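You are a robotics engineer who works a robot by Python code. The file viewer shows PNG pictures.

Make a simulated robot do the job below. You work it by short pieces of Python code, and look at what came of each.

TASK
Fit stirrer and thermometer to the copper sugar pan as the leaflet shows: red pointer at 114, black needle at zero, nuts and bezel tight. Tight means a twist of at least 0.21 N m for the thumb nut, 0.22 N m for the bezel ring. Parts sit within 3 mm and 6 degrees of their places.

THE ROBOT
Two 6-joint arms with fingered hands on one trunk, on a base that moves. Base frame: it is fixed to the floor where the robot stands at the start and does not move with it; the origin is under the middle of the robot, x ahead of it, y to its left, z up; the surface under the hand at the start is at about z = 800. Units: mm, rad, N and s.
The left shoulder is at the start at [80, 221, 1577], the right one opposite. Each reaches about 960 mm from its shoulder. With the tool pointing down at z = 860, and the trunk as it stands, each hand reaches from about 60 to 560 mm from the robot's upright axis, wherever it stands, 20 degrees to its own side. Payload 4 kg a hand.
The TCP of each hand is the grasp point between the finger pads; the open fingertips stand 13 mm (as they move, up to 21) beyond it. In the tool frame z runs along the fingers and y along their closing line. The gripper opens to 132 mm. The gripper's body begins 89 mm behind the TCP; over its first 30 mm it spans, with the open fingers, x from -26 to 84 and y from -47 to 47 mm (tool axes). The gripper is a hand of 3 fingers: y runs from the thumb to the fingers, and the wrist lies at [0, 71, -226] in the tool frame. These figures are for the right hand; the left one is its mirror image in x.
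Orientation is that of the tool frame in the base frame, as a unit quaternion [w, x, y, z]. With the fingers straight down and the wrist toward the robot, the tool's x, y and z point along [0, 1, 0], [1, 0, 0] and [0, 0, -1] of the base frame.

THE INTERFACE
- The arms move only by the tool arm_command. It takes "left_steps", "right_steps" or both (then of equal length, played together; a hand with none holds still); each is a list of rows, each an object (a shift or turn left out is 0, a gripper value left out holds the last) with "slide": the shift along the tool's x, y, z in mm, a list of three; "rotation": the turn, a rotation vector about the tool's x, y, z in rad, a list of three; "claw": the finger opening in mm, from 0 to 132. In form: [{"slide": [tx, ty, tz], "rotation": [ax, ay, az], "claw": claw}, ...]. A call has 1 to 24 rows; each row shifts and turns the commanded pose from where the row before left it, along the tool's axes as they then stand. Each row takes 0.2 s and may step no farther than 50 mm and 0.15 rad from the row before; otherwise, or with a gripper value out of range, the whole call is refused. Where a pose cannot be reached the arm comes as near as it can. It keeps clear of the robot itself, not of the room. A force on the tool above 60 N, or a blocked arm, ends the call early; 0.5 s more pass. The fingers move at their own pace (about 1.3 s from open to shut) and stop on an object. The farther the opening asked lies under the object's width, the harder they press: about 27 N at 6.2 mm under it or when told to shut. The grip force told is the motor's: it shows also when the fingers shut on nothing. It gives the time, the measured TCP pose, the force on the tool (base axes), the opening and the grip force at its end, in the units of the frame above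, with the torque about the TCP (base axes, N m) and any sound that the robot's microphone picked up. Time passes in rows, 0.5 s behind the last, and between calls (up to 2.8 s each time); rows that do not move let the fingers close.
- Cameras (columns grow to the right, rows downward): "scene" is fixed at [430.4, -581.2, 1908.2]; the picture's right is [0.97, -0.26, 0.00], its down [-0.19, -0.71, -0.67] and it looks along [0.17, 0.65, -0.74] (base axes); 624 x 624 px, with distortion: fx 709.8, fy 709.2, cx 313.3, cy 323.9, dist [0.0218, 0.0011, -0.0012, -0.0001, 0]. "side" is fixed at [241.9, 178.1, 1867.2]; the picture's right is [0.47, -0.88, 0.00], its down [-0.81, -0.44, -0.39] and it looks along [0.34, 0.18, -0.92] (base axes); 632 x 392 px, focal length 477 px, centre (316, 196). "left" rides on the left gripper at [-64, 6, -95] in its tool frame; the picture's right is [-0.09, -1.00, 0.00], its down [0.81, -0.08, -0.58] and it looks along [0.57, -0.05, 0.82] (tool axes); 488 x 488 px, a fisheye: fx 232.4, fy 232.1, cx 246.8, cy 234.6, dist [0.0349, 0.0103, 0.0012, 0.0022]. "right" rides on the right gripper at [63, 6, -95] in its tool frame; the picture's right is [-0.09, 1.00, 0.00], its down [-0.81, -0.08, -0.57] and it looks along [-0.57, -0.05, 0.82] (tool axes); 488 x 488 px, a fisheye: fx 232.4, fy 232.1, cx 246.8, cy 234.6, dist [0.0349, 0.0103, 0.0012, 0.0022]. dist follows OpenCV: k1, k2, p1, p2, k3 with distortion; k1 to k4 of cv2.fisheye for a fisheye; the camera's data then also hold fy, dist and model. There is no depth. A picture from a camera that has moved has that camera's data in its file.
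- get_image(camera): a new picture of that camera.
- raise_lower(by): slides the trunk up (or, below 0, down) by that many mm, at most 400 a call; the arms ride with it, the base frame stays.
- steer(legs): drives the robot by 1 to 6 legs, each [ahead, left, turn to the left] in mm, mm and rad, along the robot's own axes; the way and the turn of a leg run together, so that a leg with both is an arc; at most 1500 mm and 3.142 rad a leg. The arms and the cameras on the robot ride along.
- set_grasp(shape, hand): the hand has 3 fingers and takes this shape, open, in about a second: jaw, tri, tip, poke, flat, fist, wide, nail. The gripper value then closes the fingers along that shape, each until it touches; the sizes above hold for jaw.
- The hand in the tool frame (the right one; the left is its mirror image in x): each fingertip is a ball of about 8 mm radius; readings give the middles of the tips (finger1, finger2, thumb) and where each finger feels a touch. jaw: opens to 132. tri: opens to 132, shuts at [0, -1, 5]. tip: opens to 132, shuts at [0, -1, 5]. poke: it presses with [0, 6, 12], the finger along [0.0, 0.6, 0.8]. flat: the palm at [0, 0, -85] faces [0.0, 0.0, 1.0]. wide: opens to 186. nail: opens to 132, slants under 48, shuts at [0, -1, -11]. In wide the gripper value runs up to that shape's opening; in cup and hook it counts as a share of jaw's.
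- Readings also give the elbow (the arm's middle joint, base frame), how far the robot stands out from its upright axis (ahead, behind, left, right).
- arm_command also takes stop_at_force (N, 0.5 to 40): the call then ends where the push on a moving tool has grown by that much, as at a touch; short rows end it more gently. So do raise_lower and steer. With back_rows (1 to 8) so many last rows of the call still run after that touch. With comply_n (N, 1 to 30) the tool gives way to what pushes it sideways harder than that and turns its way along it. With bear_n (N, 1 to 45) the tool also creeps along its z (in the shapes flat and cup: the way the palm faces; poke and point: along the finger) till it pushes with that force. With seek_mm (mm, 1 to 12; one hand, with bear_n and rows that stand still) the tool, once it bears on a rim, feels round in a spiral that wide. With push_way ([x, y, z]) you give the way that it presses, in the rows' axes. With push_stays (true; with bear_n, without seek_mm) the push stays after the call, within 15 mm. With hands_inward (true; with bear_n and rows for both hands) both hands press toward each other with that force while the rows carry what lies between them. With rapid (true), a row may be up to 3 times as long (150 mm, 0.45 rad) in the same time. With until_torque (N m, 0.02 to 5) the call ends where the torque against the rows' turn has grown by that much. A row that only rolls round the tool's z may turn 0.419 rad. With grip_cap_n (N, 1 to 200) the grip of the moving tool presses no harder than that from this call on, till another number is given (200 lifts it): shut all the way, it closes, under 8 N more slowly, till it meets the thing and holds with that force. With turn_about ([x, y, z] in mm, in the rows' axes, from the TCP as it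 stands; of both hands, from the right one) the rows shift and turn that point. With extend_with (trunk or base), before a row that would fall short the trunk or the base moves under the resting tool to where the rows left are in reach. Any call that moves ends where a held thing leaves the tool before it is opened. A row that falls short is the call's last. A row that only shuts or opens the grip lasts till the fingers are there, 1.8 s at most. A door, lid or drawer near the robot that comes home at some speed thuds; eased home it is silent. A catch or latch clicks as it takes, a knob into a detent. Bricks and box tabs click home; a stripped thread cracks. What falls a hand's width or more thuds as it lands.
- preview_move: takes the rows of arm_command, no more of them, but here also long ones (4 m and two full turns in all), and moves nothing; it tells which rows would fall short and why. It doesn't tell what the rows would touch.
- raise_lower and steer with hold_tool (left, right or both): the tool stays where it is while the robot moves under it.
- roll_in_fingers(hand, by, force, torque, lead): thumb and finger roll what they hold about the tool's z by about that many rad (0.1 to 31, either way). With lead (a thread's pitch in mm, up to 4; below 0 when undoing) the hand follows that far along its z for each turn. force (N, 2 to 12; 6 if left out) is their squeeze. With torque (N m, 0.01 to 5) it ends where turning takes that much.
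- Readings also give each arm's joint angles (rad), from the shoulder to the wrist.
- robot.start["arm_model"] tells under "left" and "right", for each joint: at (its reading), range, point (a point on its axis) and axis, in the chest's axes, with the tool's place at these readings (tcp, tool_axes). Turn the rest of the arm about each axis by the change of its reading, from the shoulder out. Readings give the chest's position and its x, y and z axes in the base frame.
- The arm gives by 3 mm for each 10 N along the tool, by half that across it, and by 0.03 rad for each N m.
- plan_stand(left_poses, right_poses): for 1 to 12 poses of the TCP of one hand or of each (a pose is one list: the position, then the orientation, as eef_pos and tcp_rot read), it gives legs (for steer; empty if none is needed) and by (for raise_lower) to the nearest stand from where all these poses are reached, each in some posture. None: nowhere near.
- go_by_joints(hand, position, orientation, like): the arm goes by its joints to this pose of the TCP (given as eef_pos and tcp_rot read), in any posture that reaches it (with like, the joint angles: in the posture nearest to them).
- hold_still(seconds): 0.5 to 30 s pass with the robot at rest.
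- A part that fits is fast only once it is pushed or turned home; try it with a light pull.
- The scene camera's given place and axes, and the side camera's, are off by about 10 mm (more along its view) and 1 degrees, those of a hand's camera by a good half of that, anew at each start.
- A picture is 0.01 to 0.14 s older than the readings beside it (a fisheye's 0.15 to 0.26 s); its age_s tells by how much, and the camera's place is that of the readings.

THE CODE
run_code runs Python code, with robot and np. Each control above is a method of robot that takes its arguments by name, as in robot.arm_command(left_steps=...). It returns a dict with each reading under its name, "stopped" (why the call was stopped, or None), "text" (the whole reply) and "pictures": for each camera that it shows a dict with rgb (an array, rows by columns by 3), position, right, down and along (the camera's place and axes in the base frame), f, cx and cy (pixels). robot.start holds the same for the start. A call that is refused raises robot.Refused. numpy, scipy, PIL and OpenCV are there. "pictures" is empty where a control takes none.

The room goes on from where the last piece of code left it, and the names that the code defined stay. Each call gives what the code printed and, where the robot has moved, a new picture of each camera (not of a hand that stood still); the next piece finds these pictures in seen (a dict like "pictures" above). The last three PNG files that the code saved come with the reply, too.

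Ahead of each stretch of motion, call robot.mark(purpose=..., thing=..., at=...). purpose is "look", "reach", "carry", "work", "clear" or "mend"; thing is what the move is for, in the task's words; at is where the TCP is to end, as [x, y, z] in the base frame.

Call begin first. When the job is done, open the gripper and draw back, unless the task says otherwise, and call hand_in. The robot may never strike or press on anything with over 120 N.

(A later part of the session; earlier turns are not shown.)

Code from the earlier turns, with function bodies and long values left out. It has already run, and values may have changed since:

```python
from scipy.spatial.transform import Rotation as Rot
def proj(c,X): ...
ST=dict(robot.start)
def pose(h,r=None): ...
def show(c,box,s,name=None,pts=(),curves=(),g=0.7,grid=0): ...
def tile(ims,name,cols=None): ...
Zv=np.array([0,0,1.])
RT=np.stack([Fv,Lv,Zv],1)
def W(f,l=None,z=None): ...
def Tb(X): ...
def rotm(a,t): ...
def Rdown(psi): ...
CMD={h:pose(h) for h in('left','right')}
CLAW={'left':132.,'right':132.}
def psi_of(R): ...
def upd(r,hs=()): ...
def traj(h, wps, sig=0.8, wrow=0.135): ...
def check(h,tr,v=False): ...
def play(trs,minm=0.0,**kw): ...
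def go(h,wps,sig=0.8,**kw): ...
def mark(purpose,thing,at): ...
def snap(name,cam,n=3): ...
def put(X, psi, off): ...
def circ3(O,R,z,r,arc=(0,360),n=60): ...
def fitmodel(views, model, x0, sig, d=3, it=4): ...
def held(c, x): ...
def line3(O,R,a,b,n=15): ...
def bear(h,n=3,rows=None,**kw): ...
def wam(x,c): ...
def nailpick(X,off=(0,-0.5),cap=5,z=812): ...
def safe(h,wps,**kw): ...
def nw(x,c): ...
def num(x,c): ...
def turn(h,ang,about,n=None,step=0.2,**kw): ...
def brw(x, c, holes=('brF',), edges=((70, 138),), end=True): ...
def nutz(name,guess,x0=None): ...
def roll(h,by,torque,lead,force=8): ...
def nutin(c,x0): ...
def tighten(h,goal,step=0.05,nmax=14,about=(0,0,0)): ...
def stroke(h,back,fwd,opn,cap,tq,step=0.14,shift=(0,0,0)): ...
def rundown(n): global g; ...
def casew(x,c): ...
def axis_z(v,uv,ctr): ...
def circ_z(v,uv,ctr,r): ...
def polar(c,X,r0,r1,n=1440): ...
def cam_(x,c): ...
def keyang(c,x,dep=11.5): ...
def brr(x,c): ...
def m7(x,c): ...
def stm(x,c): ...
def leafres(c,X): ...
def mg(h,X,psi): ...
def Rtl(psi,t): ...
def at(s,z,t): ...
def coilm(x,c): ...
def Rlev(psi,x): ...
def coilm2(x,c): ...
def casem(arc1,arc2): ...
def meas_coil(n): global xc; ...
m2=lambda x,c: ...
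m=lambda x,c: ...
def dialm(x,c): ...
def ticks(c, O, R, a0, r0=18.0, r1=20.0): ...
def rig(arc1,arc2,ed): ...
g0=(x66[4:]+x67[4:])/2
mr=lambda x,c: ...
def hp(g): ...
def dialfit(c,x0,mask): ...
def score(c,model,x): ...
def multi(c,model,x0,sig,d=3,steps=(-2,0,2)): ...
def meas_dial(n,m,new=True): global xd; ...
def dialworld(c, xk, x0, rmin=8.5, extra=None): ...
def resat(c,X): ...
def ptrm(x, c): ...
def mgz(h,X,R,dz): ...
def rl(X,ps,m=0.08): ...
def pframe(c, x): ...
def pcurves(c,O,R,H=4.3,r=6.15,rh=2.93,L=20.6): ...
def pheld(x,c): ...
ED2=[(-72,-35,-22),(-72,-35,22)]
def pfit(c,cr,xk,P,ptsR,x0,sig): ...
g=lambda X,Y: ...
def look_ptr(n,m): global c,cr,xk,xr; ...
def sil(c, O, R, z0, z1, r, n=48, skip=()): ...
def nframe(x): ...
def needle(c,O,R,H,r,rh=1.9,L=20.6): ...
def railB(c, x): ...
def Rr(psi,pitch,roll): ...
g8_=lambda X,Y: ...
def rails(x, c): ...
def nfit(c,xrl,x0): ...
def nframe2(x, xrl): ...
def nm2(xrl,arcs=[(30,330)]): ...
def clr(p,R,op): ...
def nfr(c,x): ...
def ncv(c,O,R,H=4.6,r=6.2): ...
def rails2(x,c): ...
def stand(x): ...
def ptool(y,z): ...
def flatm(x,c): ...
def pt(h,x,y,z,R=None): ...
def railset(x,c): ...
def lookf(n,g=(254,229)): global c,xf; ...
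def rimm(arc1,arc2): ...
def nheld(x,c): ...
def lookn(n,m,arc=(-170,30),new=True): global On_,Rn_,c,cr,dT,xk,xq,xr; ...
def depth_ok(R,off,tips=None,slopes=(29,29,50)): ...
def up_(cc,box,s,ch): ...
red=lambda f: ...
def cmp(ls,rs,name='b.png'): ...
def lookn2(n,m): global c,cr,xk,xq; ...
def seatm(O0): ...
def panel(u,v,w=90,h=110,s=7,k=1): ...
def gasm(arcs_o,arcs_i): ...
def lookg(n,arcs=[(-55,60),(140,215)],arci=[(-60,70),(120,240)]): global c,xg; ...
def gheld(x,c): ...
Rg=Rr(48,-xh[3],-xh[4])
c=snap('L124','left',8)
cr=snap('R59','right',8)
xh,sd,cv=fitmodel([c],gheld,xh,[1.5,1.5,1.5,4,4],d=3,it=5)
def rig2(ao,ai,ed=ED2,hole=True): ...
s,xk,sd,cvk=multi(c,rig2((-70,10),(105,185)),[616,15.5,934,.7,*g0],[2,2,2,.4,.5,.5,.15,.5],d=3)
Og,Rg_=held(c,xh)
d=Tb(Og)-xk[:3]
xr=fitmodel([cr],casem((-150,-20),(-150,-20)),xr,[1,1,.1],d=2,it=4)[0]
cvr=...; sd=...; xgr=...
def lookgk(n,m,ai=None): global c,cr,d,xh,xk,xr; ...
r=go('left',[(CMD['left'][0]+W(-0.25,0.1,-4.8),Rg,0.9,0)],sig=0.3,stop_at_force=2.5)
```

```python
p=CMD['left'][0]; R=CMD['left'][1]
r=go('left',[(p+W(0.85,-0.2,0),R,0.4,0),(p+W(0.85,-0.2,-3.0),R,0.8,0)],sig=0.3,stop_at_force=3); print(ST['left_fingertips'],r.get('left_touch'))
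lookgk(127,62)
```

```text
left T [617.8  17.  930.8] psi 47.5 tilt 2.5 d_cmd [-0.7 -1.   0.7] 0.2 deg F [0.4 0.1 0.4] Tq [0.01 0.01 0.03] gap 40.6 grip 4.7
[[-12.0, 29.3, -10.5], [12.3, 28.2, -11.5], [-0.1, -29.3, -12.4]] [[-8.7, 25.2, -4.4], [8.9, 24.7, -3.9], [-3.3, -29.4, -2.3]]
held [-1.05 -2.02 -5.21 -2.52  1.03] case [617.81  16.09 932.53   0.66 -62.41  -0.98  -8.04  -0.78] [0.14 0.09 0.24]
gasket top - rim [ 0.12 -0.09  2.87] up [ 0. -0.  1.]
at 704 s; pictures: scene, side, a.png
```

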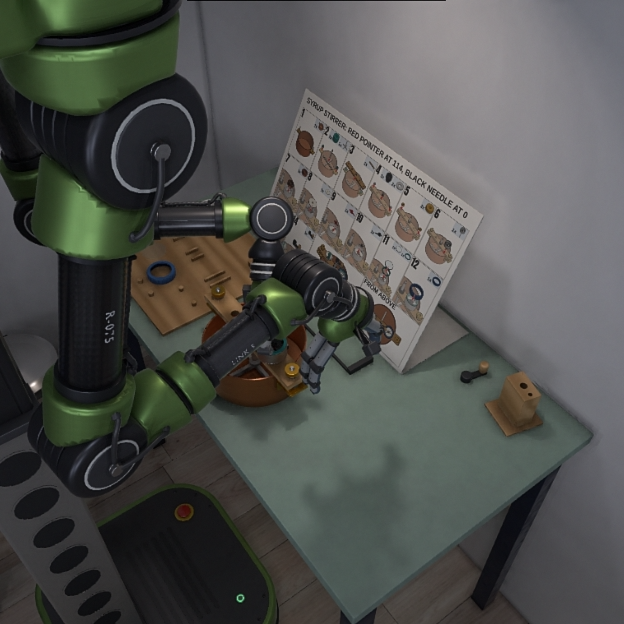

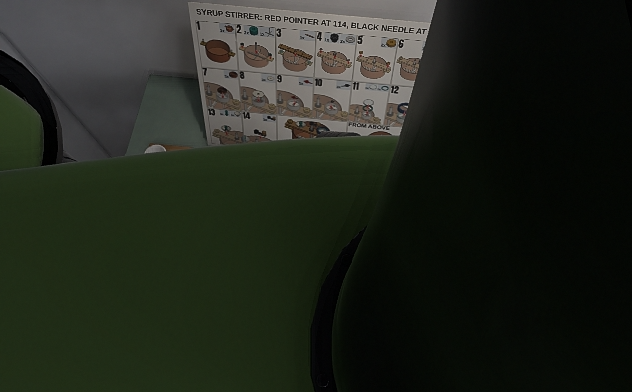

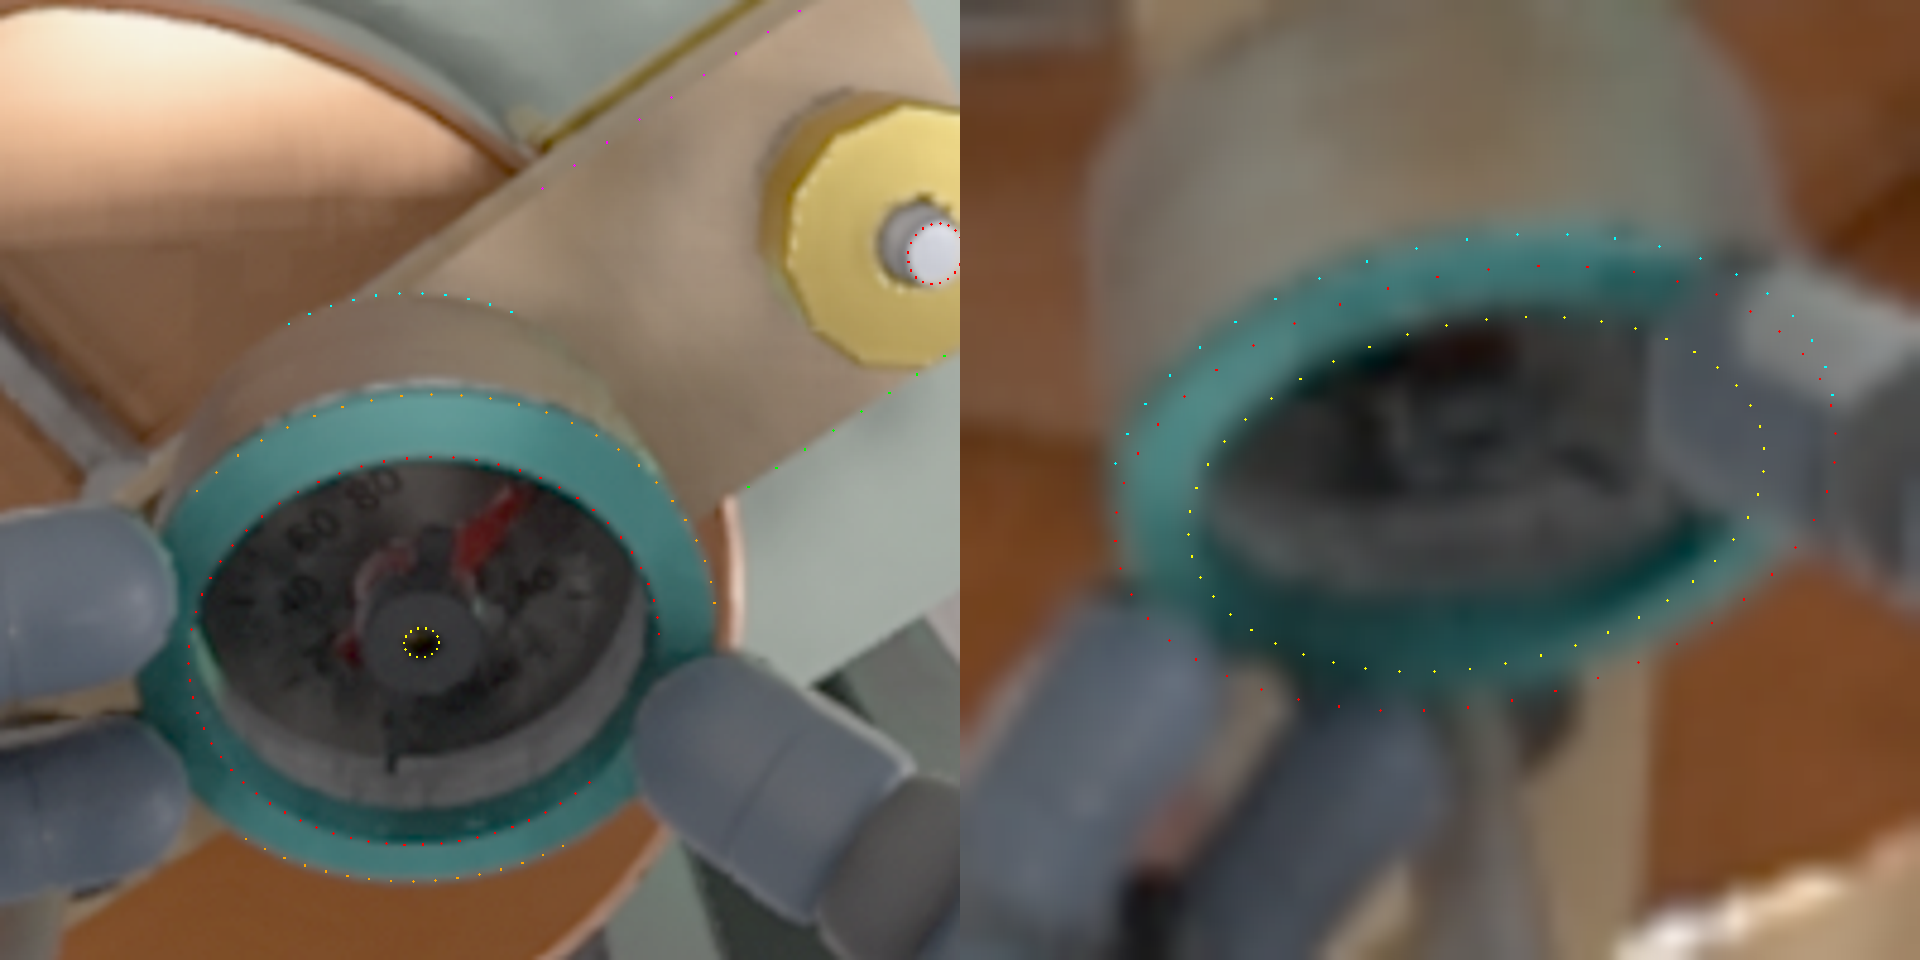

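```python
p,R=CMD['left']
r=go('left',[(p+W(0,0,-1.4),R,0.7,0)],sig=0.3,stop_at_force=2.5); print(ST['left_fingertips'],r.get('left_touch'))
mark('clear','teal gasket ring',W(620,22,962))
r=upd(robot.arm_command(left_steps=[{'claw':48}])); CLAW['left']=48
p,R=CMD['left']
r=go('left',[(p+Zv*10,R,4,48),(W(621,24,962),Rdown(50),10,48)],sig=0.6); print(ST['left_fingertips'],r.get('left_touch'))
c=snap('L128','left',12); cr=snap('R63','right',12)
def m_(x,c):
    B=RT@rotm(Zv,np.radians(90+x[3])); O=W(x[:3])
    out=[circ3(O+B@np.array([x[4],x[5],0]),B,x[6],3.0,n=20),circ3(O+W(-.17,.24,0),RT,-3.1,1.75,n=14),circ3(O,RT,-27,28.1,(-60,-10),n=72)]
    return out+[line3(O+B[:,1]*x[7],B,(a,s,-27),(b,s,-27),10) for a,b,s in ED2]
casehid=m_
s,xk,sd,cvk=multi(c,casehid,xk,[2,2,2,.3,.15,.15,.1,.15],d=3); print(xk)
def gw(x,c):
    B=RT@Rot.from_rotvec(np.radians([x[3],x[4],0])).as_matrix(); return [circ3(W(x[:3]),B,0,28,(0,355),n=72),circ3(W(x[:3]),B,0,22.37,(0,355),n=72)]
xg,sd,cv=fitmodel([c],gw,np.r_[xk[:3]+[0,0,2],0,0],[1,1,1,3,3],d=3,it=5); print('gasket - rim',xg[:3]-xk[:3],xg[3:],sd)
uv=proj(c,W(xk[:3]))
tile([show(c,(uv[0]-60,uv[1]-60,uv[0]+60,uv[1]+60),8,g=0.5,curves=cv[0]+cvk[0]),show(cr,(264,273,324,333),16,g=0.6)],'a.png')
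```

```text
STOPPED: stopped in row 3 (left hand): the force on the tool changed by as much as was asked; the commanded pose now lies on the row's line, as far along as the tool got
left T [617.7  17.5 930.5] psi 47.5 tilt 2.4 d_cmd [0. 0. 0.] 0.0 deg F [-0.3 -0.3  1.9] Tq [ 0.03 -0.03 -0.01] gap 42.2 grip 5.2
[[-11.9, 29.1, -11.3], [12.5, 29.2, -10.4], [-0.3, -28.7, -13.3]] [[-8.9, 25.2, -3.6], [9.1, 24.2, -4.4], [-3.7, -28.8, -2.3]]
left T [621.1  24.2 960.5] psi 50.1 tilt 0.2 d_cmd [ 0.1  0.2 -1.5] 0.2 deg F [-0.7  0.9  0.8] Tq [-0.01  0.    0.03] gap 47.9 grip 0.0
[[-11.7, 31.4, -10.9], [11.6, 31.3, -10.2], [0.3, -31.7, -11.9]] None
[617.18  15.72 934.47   0.26 -62.43  -0.89  -8.02  -0.73]
gasket - rim [0.54 0.49 2.61] [0.24 0.34] [0.11 0.08 0.25 0.46 0.42]
at 709 s; pictures: scene, left, side, a.png
```

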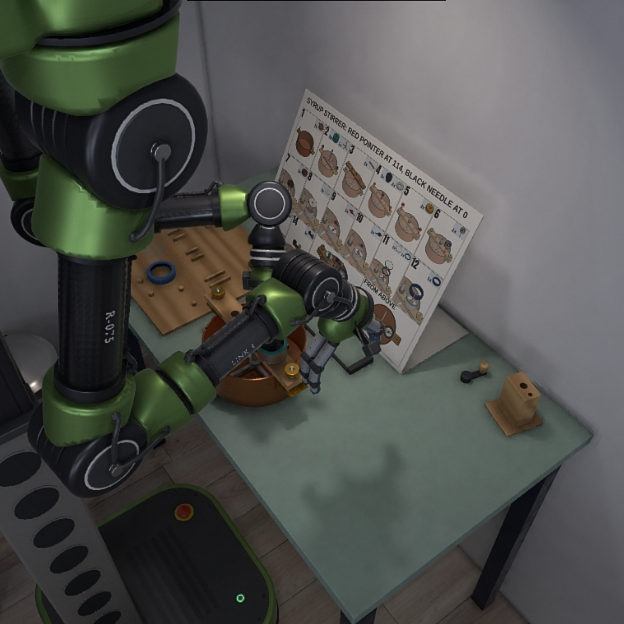

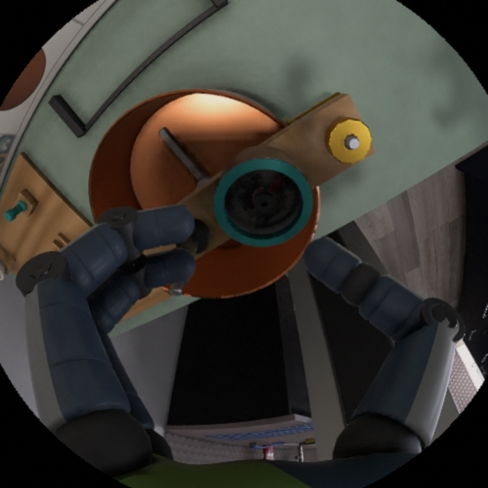

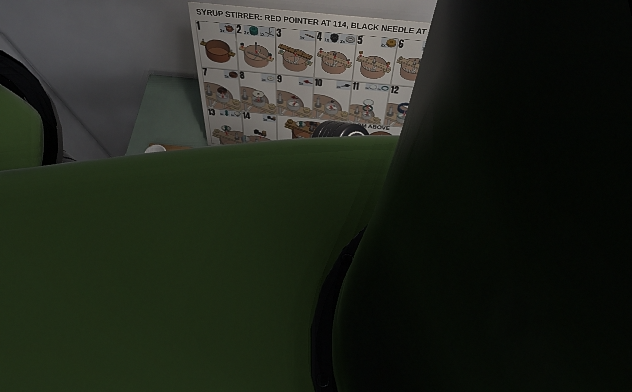

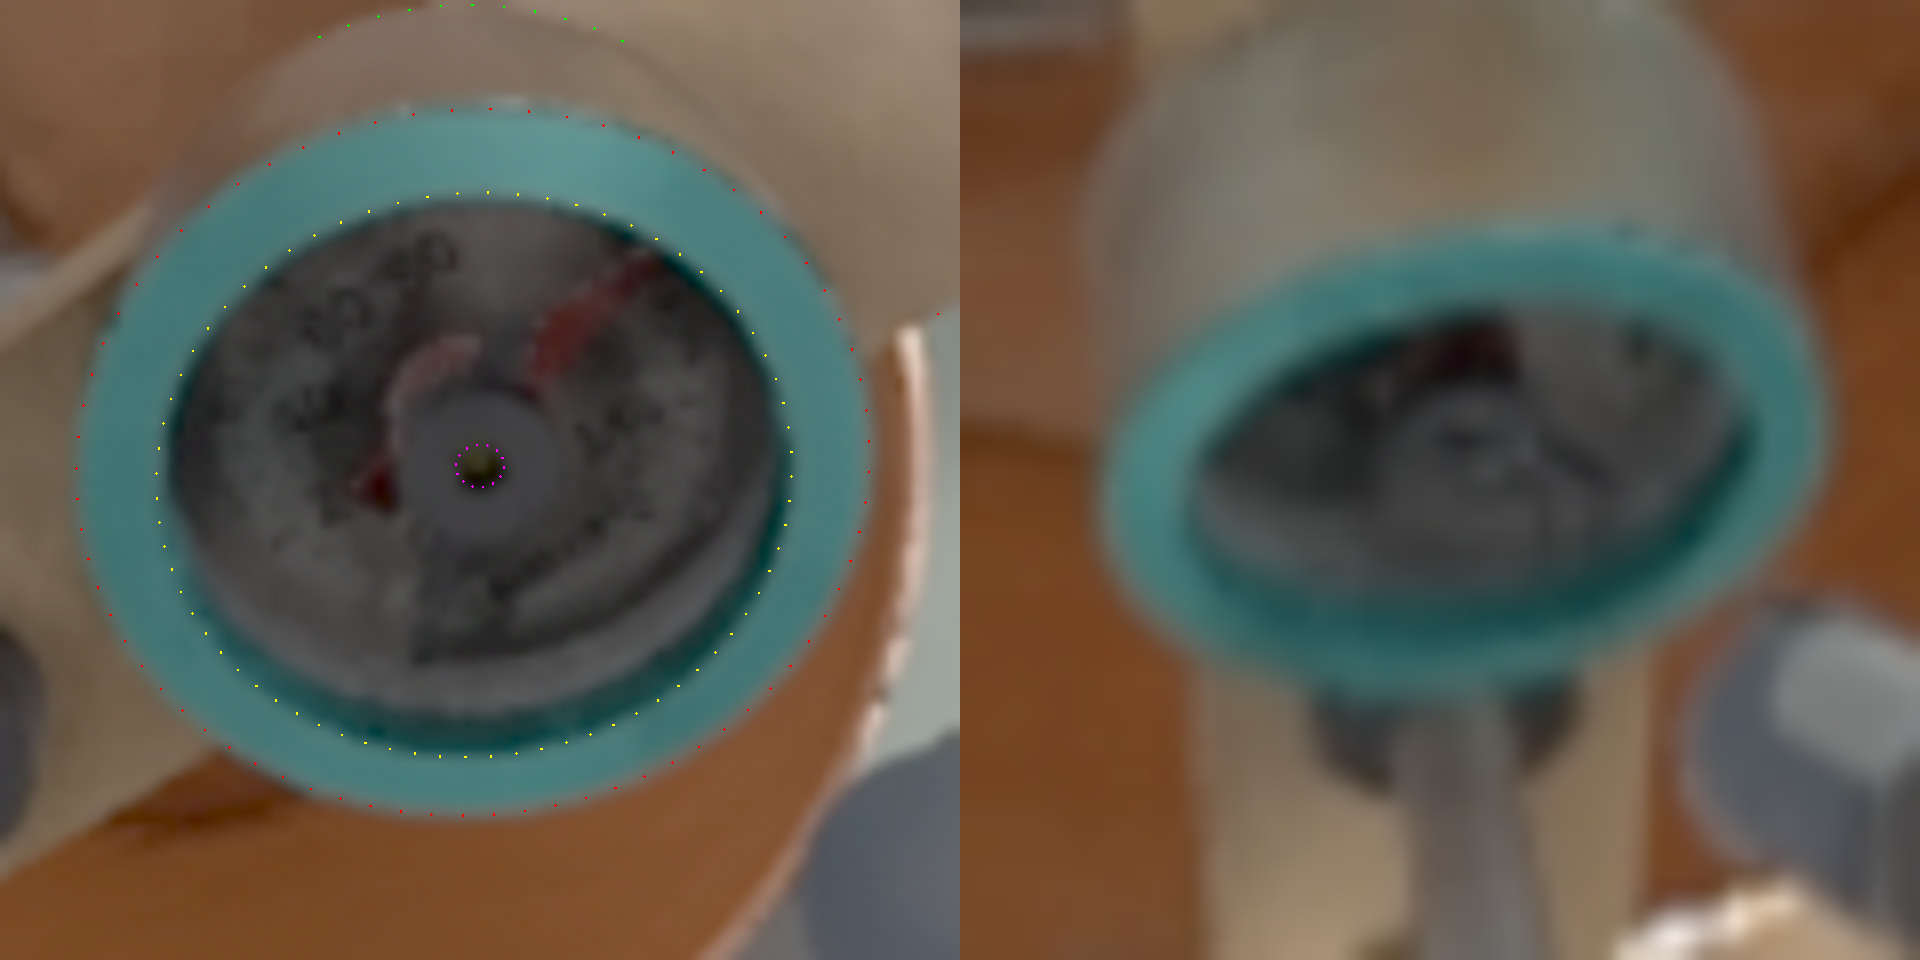

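```python
Rq=Rr(112,1.3,0); pgl,_=put((613,496.4,811),Rq,(0,-1.6,-3.6))
wps=[(W(628,62,986),Rdown(58),18,48),(W(628,220,975),Rdown(85),38,48),(W(616,450,885),Rq,38,48),(pgl+Zv*22,Rq,18,48)]
tr=traj('left',wps,0.9); print(len(tr),check('left',tr))
mark('reach','glass',pgl)
r=play({'left':tr}); print(ST['left_fingertips'])
c=snap('L129','left',12)
glm=lambda arcs:(lambda x,c:[circ3(W(x[:3]),RT,0,x[3],arcs,n=72)])
s,xl,sd,cv=multi(c,glm((0,355)),[613,496.4,812,28],[3,3,2,.1],d=4,steps=(-3,0,3)); print(s,xl,sd,'tool',(W(xl[:3])-CMD['left'][0])@CMD['left'][1])
tile([show(c,(180,145,330,295),6.5,g=0.6,curves=[cv[0][0][::2]]),show(c,(180,145,330,295),6.5,g=1.0)],'a.png')
```

```text
20 0.2348631767188638
left T [611.7 497.2 827.3] psi 112.1 tilt 1.1 d_cmd [-0.8 -0.6 -2.1] 0.5 deg F [ 0.1 -0.7  0.1] Tq [0.01 0.03 0.02] gap 47.9 grip 0.0
[[-11.7, 31.4, -10.9], [11.6, 31.3, -10.2], [0.3, -31.7, -11.9]]
0.3494273562840442 [613.79 495.31 813.03  28.01] [0.25 0.15 0.46 0.1 ] tool [-0.33 -2.46 16.39]
at 713 s; pictures: scene, left, side, a.png
```

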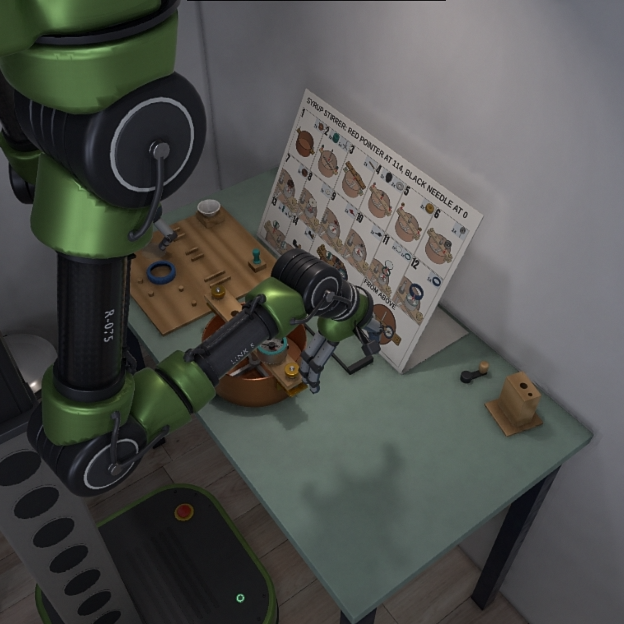

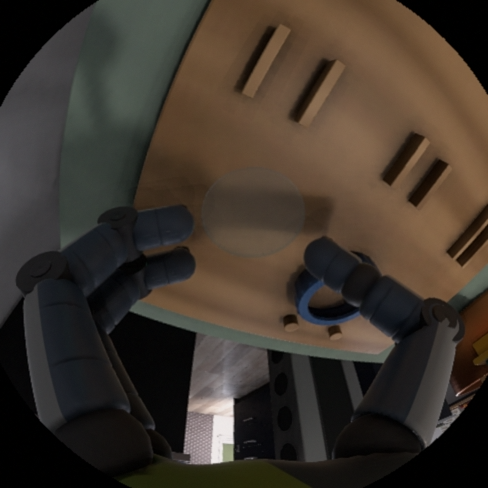

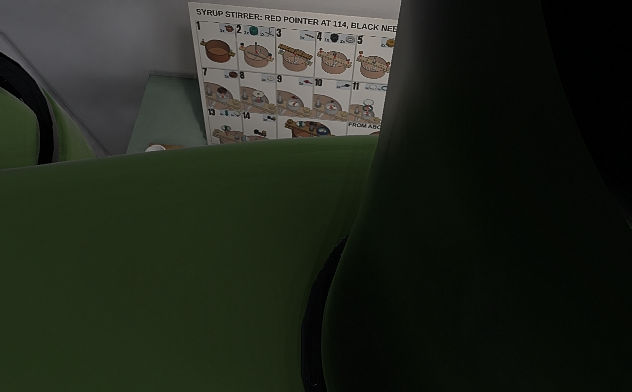

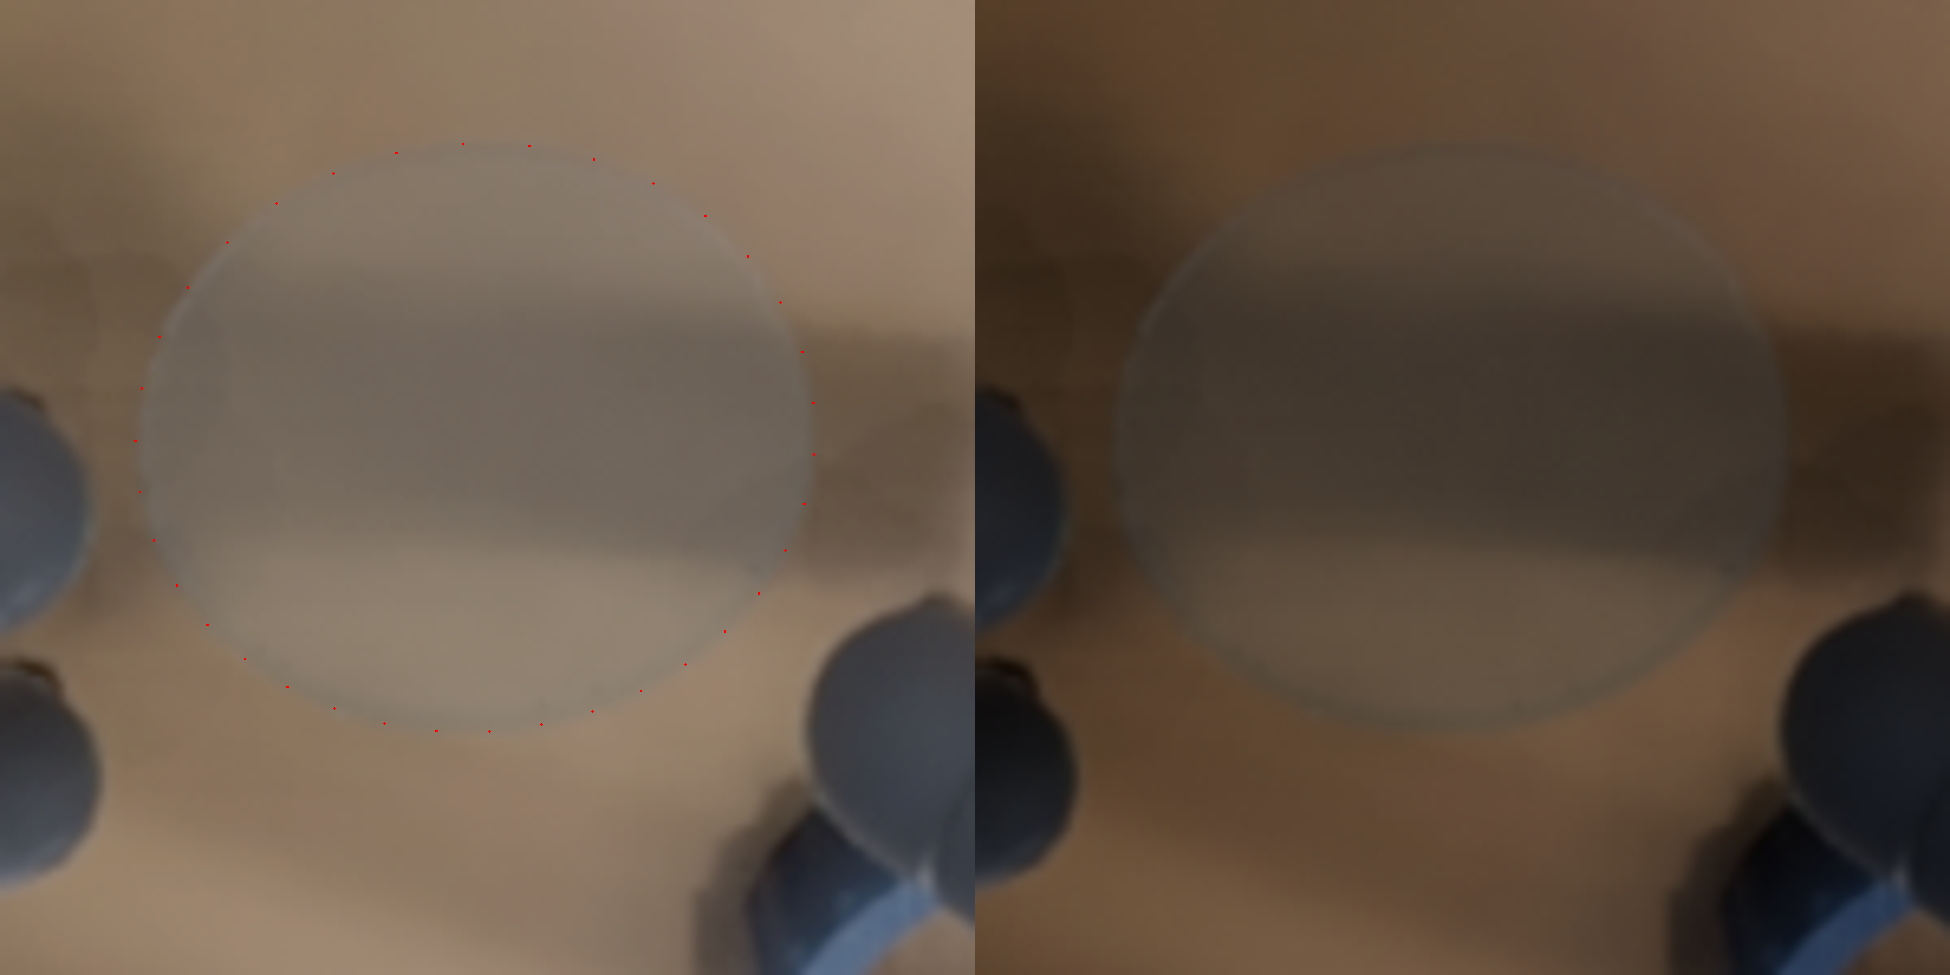

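```python
def chroma(c):
    f=c['f32']; q=np.log((f[...,2]+3)/(f[...,0]+3)); c2=dict(c); a=np.clip((q+1.1)*200,1,255).astype(np.float32); c2['f32']=np.stack([a,a,a],-1); c2['rgb']=c2['f32'].astype(np.uint8); return c2
cq=chroma(c)
def glm2(arc_near,arc_far): return lambda x,c:[circ3(W(x[:3]),RT,0,x[3],arc_far,n=72),circ3(W(x[:3]),RT,-x[4],x[3],arc_near,n=72)]
a0=22
xl,sd,cv=fitmodel([cq],glm2((a0-75,a0+75),(a0+95,a0+265)),[613.8,495.3,813,28,2.5],[3,3,2,.05,.6],d=3,it=5); print(xl,sd,'tool',(W(xl[:3])-CMD['left'][0])@CMD['left'][1])
show(cq,(190,155,320,270),9,'a.png',g=1.0,curves=[a[::2] for a in cv[0]]+[proj(c,circ3(W(xl[:3]),RT,0,28,(a0-75,a0+75),n=24)[0]),proj(c,circ3(W(xl[:3]),RT,-xl[4],28,(a0+105,a0+255),n=24)[0])])
f=c['f32']; print(np.c_[np.arange(160,174),f[160:174,250:256].mean(1).round(1)]); print(np.c_[np.arange(248,262),f[248:262,250:256].mean(1).round(1)])
```

```text
[613.59 495.3  813.32  28.     1.87] [0.16 0.12 0.27 0.05 0.38] tool [-0.13 -2.39 16.1 ]
[[160.   96.9  73.8  53.2]
 [161.   96.6  73.4  53.1]
 [162.   96.6  73.4  53.3]
 [163.   96.3  73.3  53.2]
 [164.   95.9  73.2  53.2]
 [165.   95.2  73.3  54. ]
 [166.   92.4  73.   55.7]
 [167.   87.3  71.   56.2]
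 [168.   86.1  71.5  57.8]
 [169.   87.6  73.1  59. ]
 [170.   88.7  73.5  59. ]
 [171.   88.8  73.4  58.7]
 [172.   88.5  73.2  58.5]
 [173.   88.4  73.1  58.4]]
[[248.   99.9  83.   65.8]
 [249.   99.9  83.2  66.1]
 [250.   99.8  83.   66. ]
 [251.   99.9  83.2  66.1]
 [252.   99.6  83.1  66.2]
 [253.   98.2  82.6  66.2]
 [254.   95.1  81.1  65.4]
 [255.   92.6  79.6  64.2]
 [256.   92.5  78.4  62.3]
 [257.   96.   78.4  60.6]
 [258.  101.2  79.4  59.6]
 [259.  102.2  78.   57. ]
 [260.  102.   76.9  55.8]
 [261.  101.5  76.2  55.4]]
at 713 s; pictures: a.png
```

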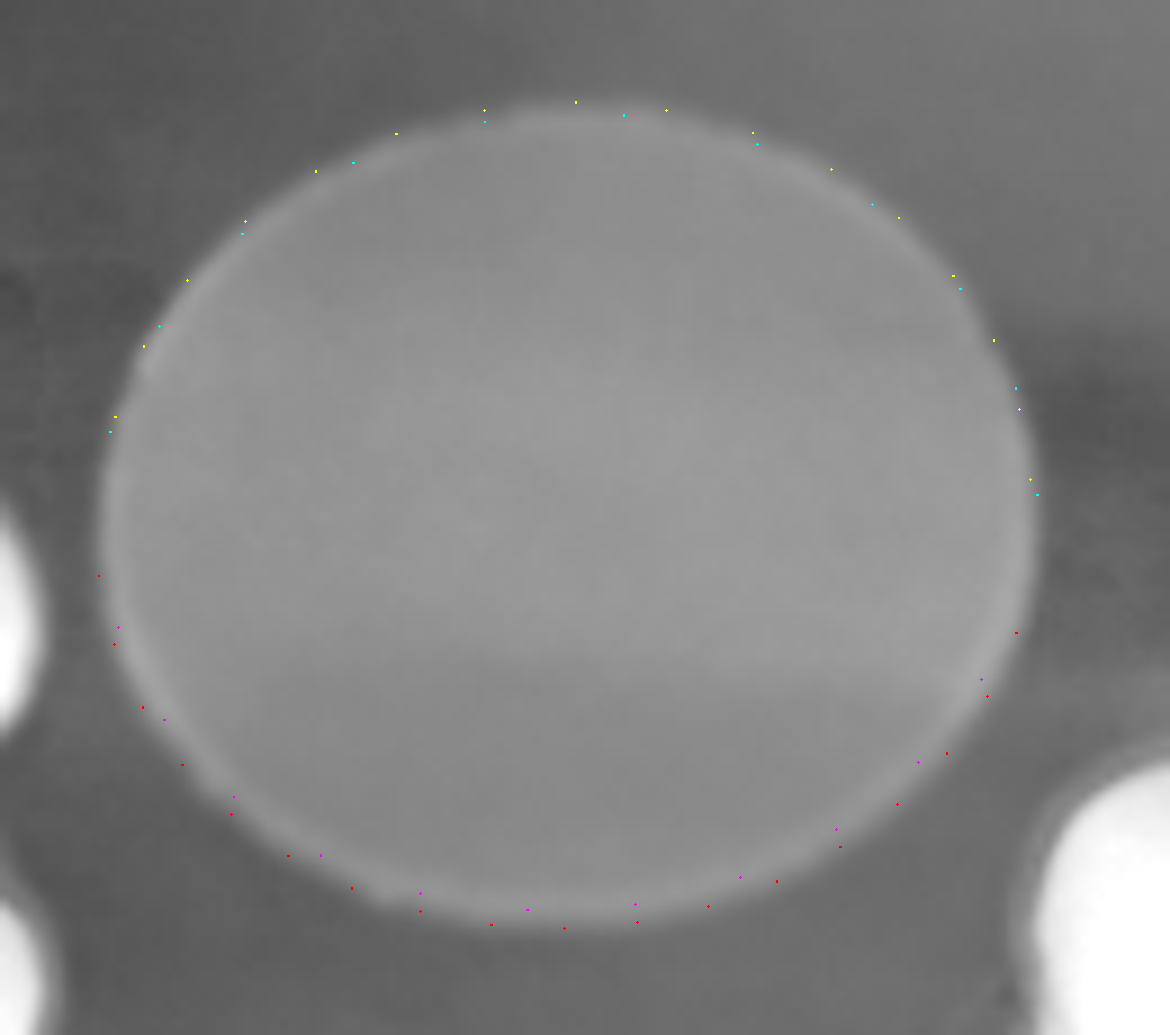

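```python
p1,_=put(xl[:3],Rq,(0,-1.85,1.5))
r=go('left',[(p1,Rq,5,48)],sig=0.5); print(ST['left_fingertips'],r.get('left_touch'))
def lookl(n):
    global c,xl
    c=snap('L%d'%n,'left',12); cq=chroma(c); a0=psi_of(c['tool'][1])-90
    s,xl,sd,cv=multi(cq,glm2((a0+140,a0+225),(a0-55,a0+50)) if False else glm2((a0-70,a0+50),(a0+140,a0+228)),xl,[3,3,2,.02,.2],d=3,steps=(-2,0,2)); t=(W(xl[:3])-CMD['left'][0])@CMD['left'][1]; print(s,xl,sd,'tool',t)
    tile([show(c,(170,160,330,300),6,g=0.6,curves=[a[::2] for a in cv[0]]),show(cq,(170,160,330,300),6,g=1.0,curves=[proj(c,circ3(W(xl[:3]),RT,0,28,n=24)[0])])],'a.png'); return t
xl[4]=2.3; t=lookl(130)
```

```text
left T [611.2 497.6 812.7] psi 112.1 tilt 1.1 d_cmd [-1.7  0.5 -2.1] 0.5 deg F [ 1.2 -0.   0.5] Tq [ 0.01  0.02 -0.02] gap 47.9 grip 0.1
[[-11.7, 31.4, -10.9], [11.6, 31.3, -10.2], [0.3, -31.7, -11.9]] None
0.7394556369729477 [613.21 493.41 813.93  28.     2.22] [0.13 0.14 0.21 0.02 0.19] tool [ 1.06 -3.48  0.93]
at 716 s; pictures: scene, left, side, a.png
```

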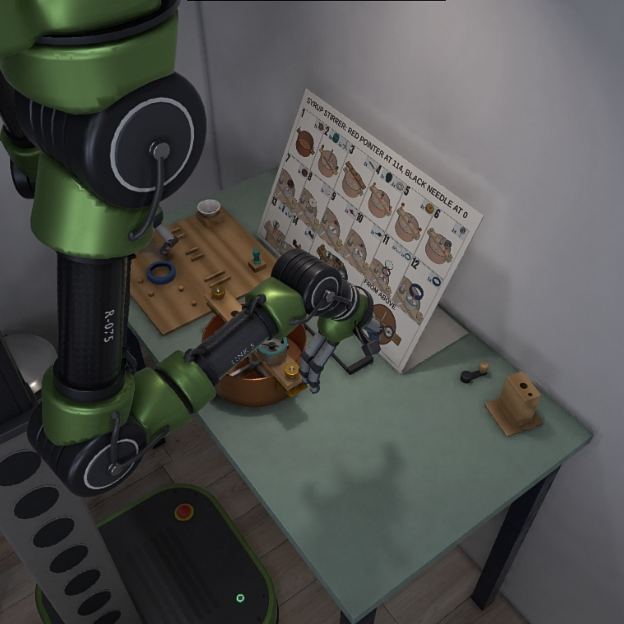

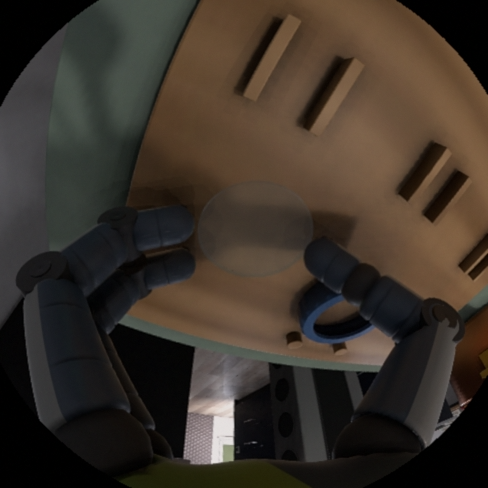

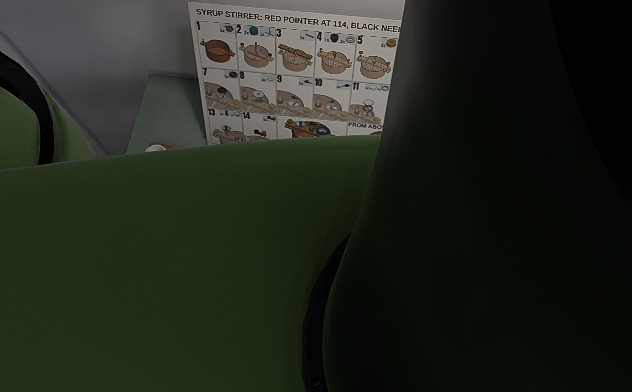

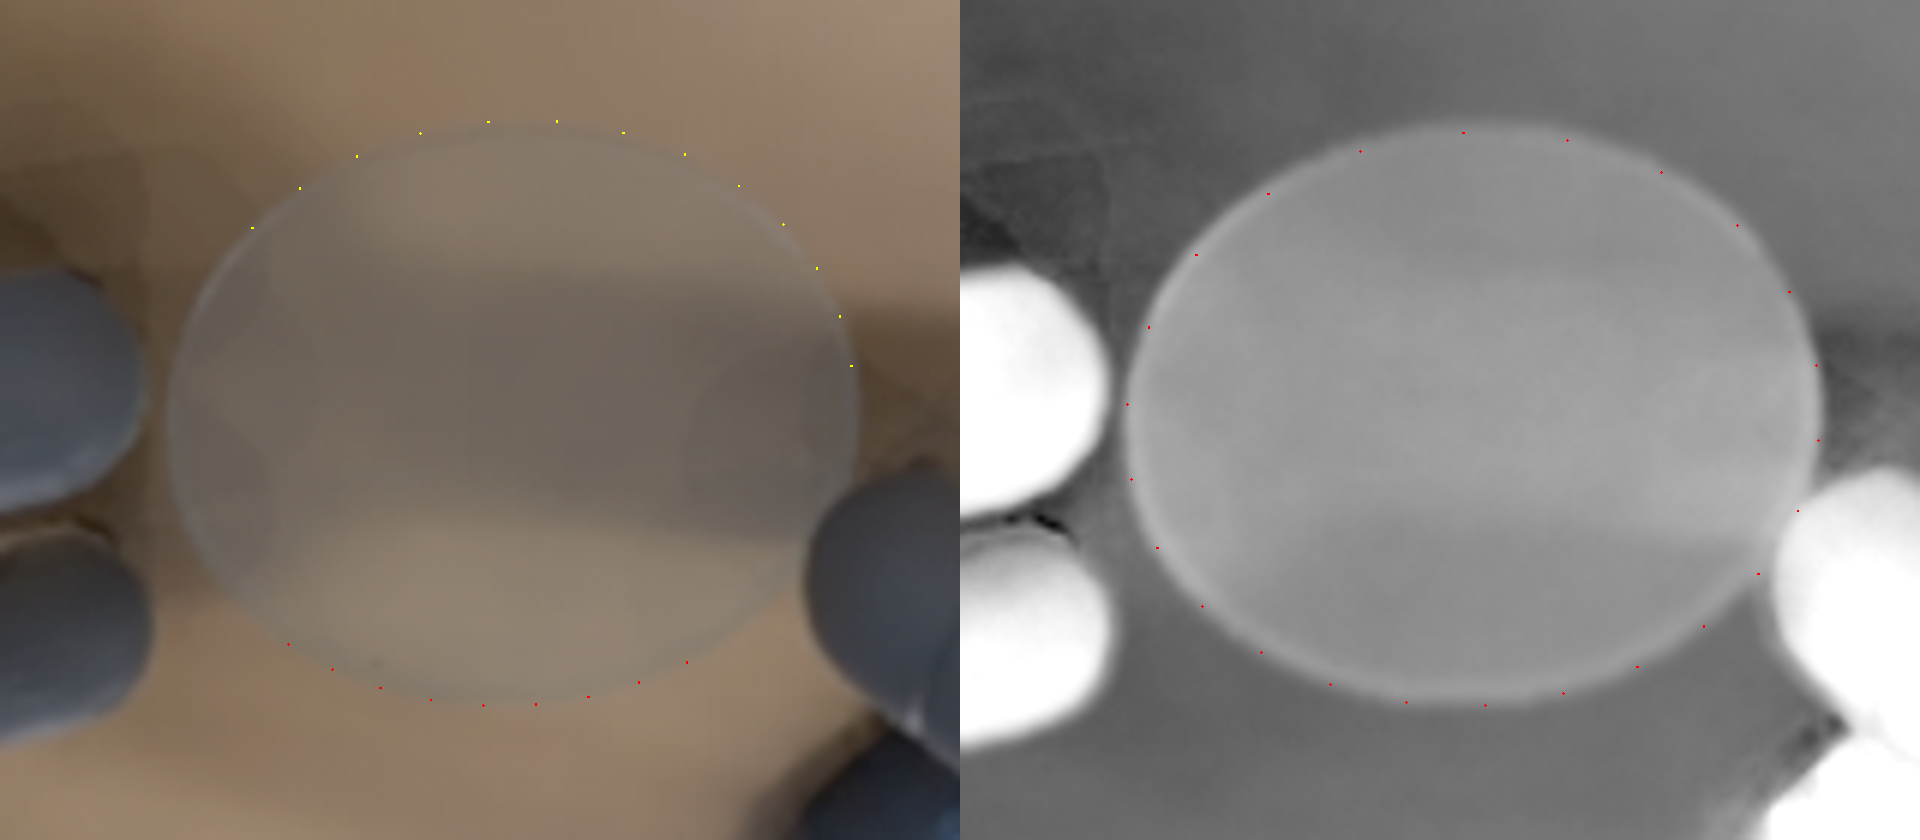

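```python
p,R=CMD['left']; p1=p+R@np.array([1.0,-1.6,0])
r=go('left',[(p1,R,1.5,48),(p1-Zv*3.6,R,2,48)],sig=0.4,stop_at_force=3); print(ST['left_fingertips'],r.get('left_touch'))
t=lookl(131)
if abs(t[1]+1.8)<1.3 and t[2]<-1.5 and abs(t[0])<2:
    r=bear('left',3,rows=[{},{},{},{'claw':0},{}],grip_cap_n=5); CLAW['left']=0; t=lookl(132)
```

```text
left T [609.8 496.1 810.4] psi 112.1 tilt 1.3 d_cmd [-2.7  0.9 -0.8] 0.3 deg F [ 0.6  0.9 -0.6] Tq [ 0.   -0.02  0.01] gap 47.9 grip 0.0
[[-11.7, 31.4, -10.9], [11.6, 31.3, -10.2], [0.3, -31.7, -11.9]] None
0.7714164081589947 [613.72 494.36 812.03  28.     2.12] [0.12 0.13 0.2  0.02 0.19] tool [-0.77 -1.22 -0.79]
at 717 s; pictures: scene, side, a.png
```

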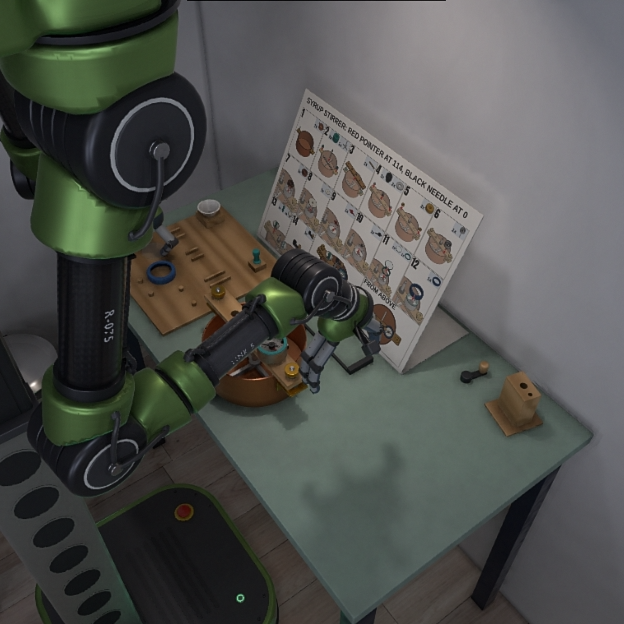

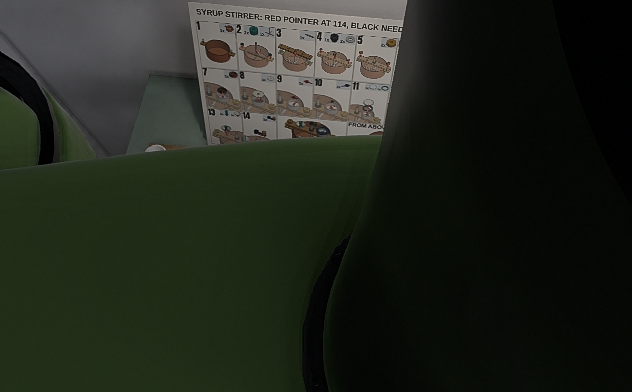

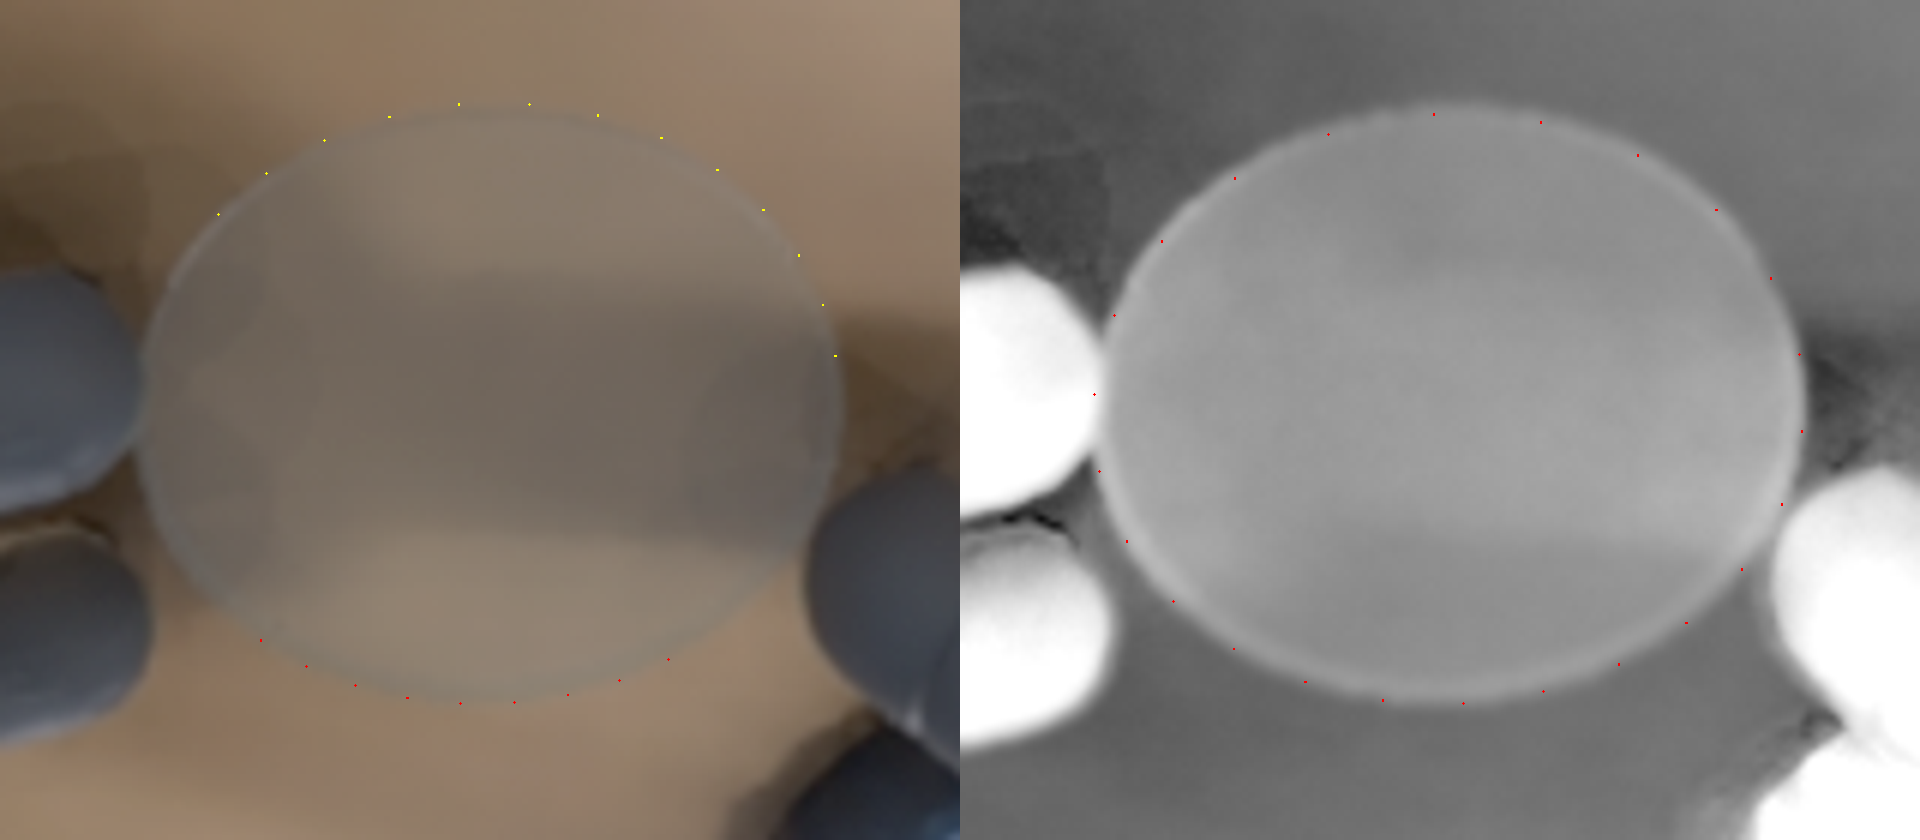

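```python
r=bear('left',3,rows=[{}]*4)
t=lookl(132)
if t[2]<-2.3 or True:
    print('tool now',t)
tt=r.get('left_touch')
if tt and sum(x is not None for x in tt)>=2 and (W(xl[:3])-pose('left')[0])@CMD['left'][1][:,2]<0:
    r=bear('left',3,rows=[{'claw':0},{}],grip_cap_n=5); CLAW['left']=0; t=lookl(133)
```

```text
left T [610.7 497.2 806.7] psi 111.9 tilt 1.2 d_cmd [-1.8  2.   0. ] 0.4 deg F [ 0.3 -0.   3.7] Tq [ 0.09  0.05 -0.02] gap 47.8 grip 0.0
[[-11.7, 31.4, -10.9], [11.8, 32.3, -10.9], [0.3, -31.7, -11.9]] [[-13.8, 28.0, -1.8], [9.8, 27.4, -2.1], None] [-0.39, 0.35, 0.79]
0.7160604059171682 [613.84 493.83 810.99  28.     2.02] [0.12 0.13 0.2  0.02 0.19] tool [-0.68 -1.84 -4.25]
tool now [-0.68 -1.84 -4.25]
left T [610.6 497.5 807. ] psi 111.9 tilt 1.4 d_cmd [-1.9  2.3  0. ] 0.3 deg F [-0.1  0.4  3.4] Tq [-0.09 -0.01  0.01] gap 40.9 grip 5.5
[[-11.8, 30.0, -10.3], [12.5, 28.7, -10.7], [0.1, -28.0, -12.4]] [[-8.7, 24.4, -3.5], [9.3, 23.7, -3.8], [-0.7, -27.7, -3.3]] [-0.07, 0.36, 4.46]
0.652572867613655 [613.37 494.04 811.22  28.     1.9 ] [0.12 0.13 0.21 0.02 0.19] tool [-0.33 -1.46 -4.18]
at 719 s; pictures: scene, left, side, a.png
```

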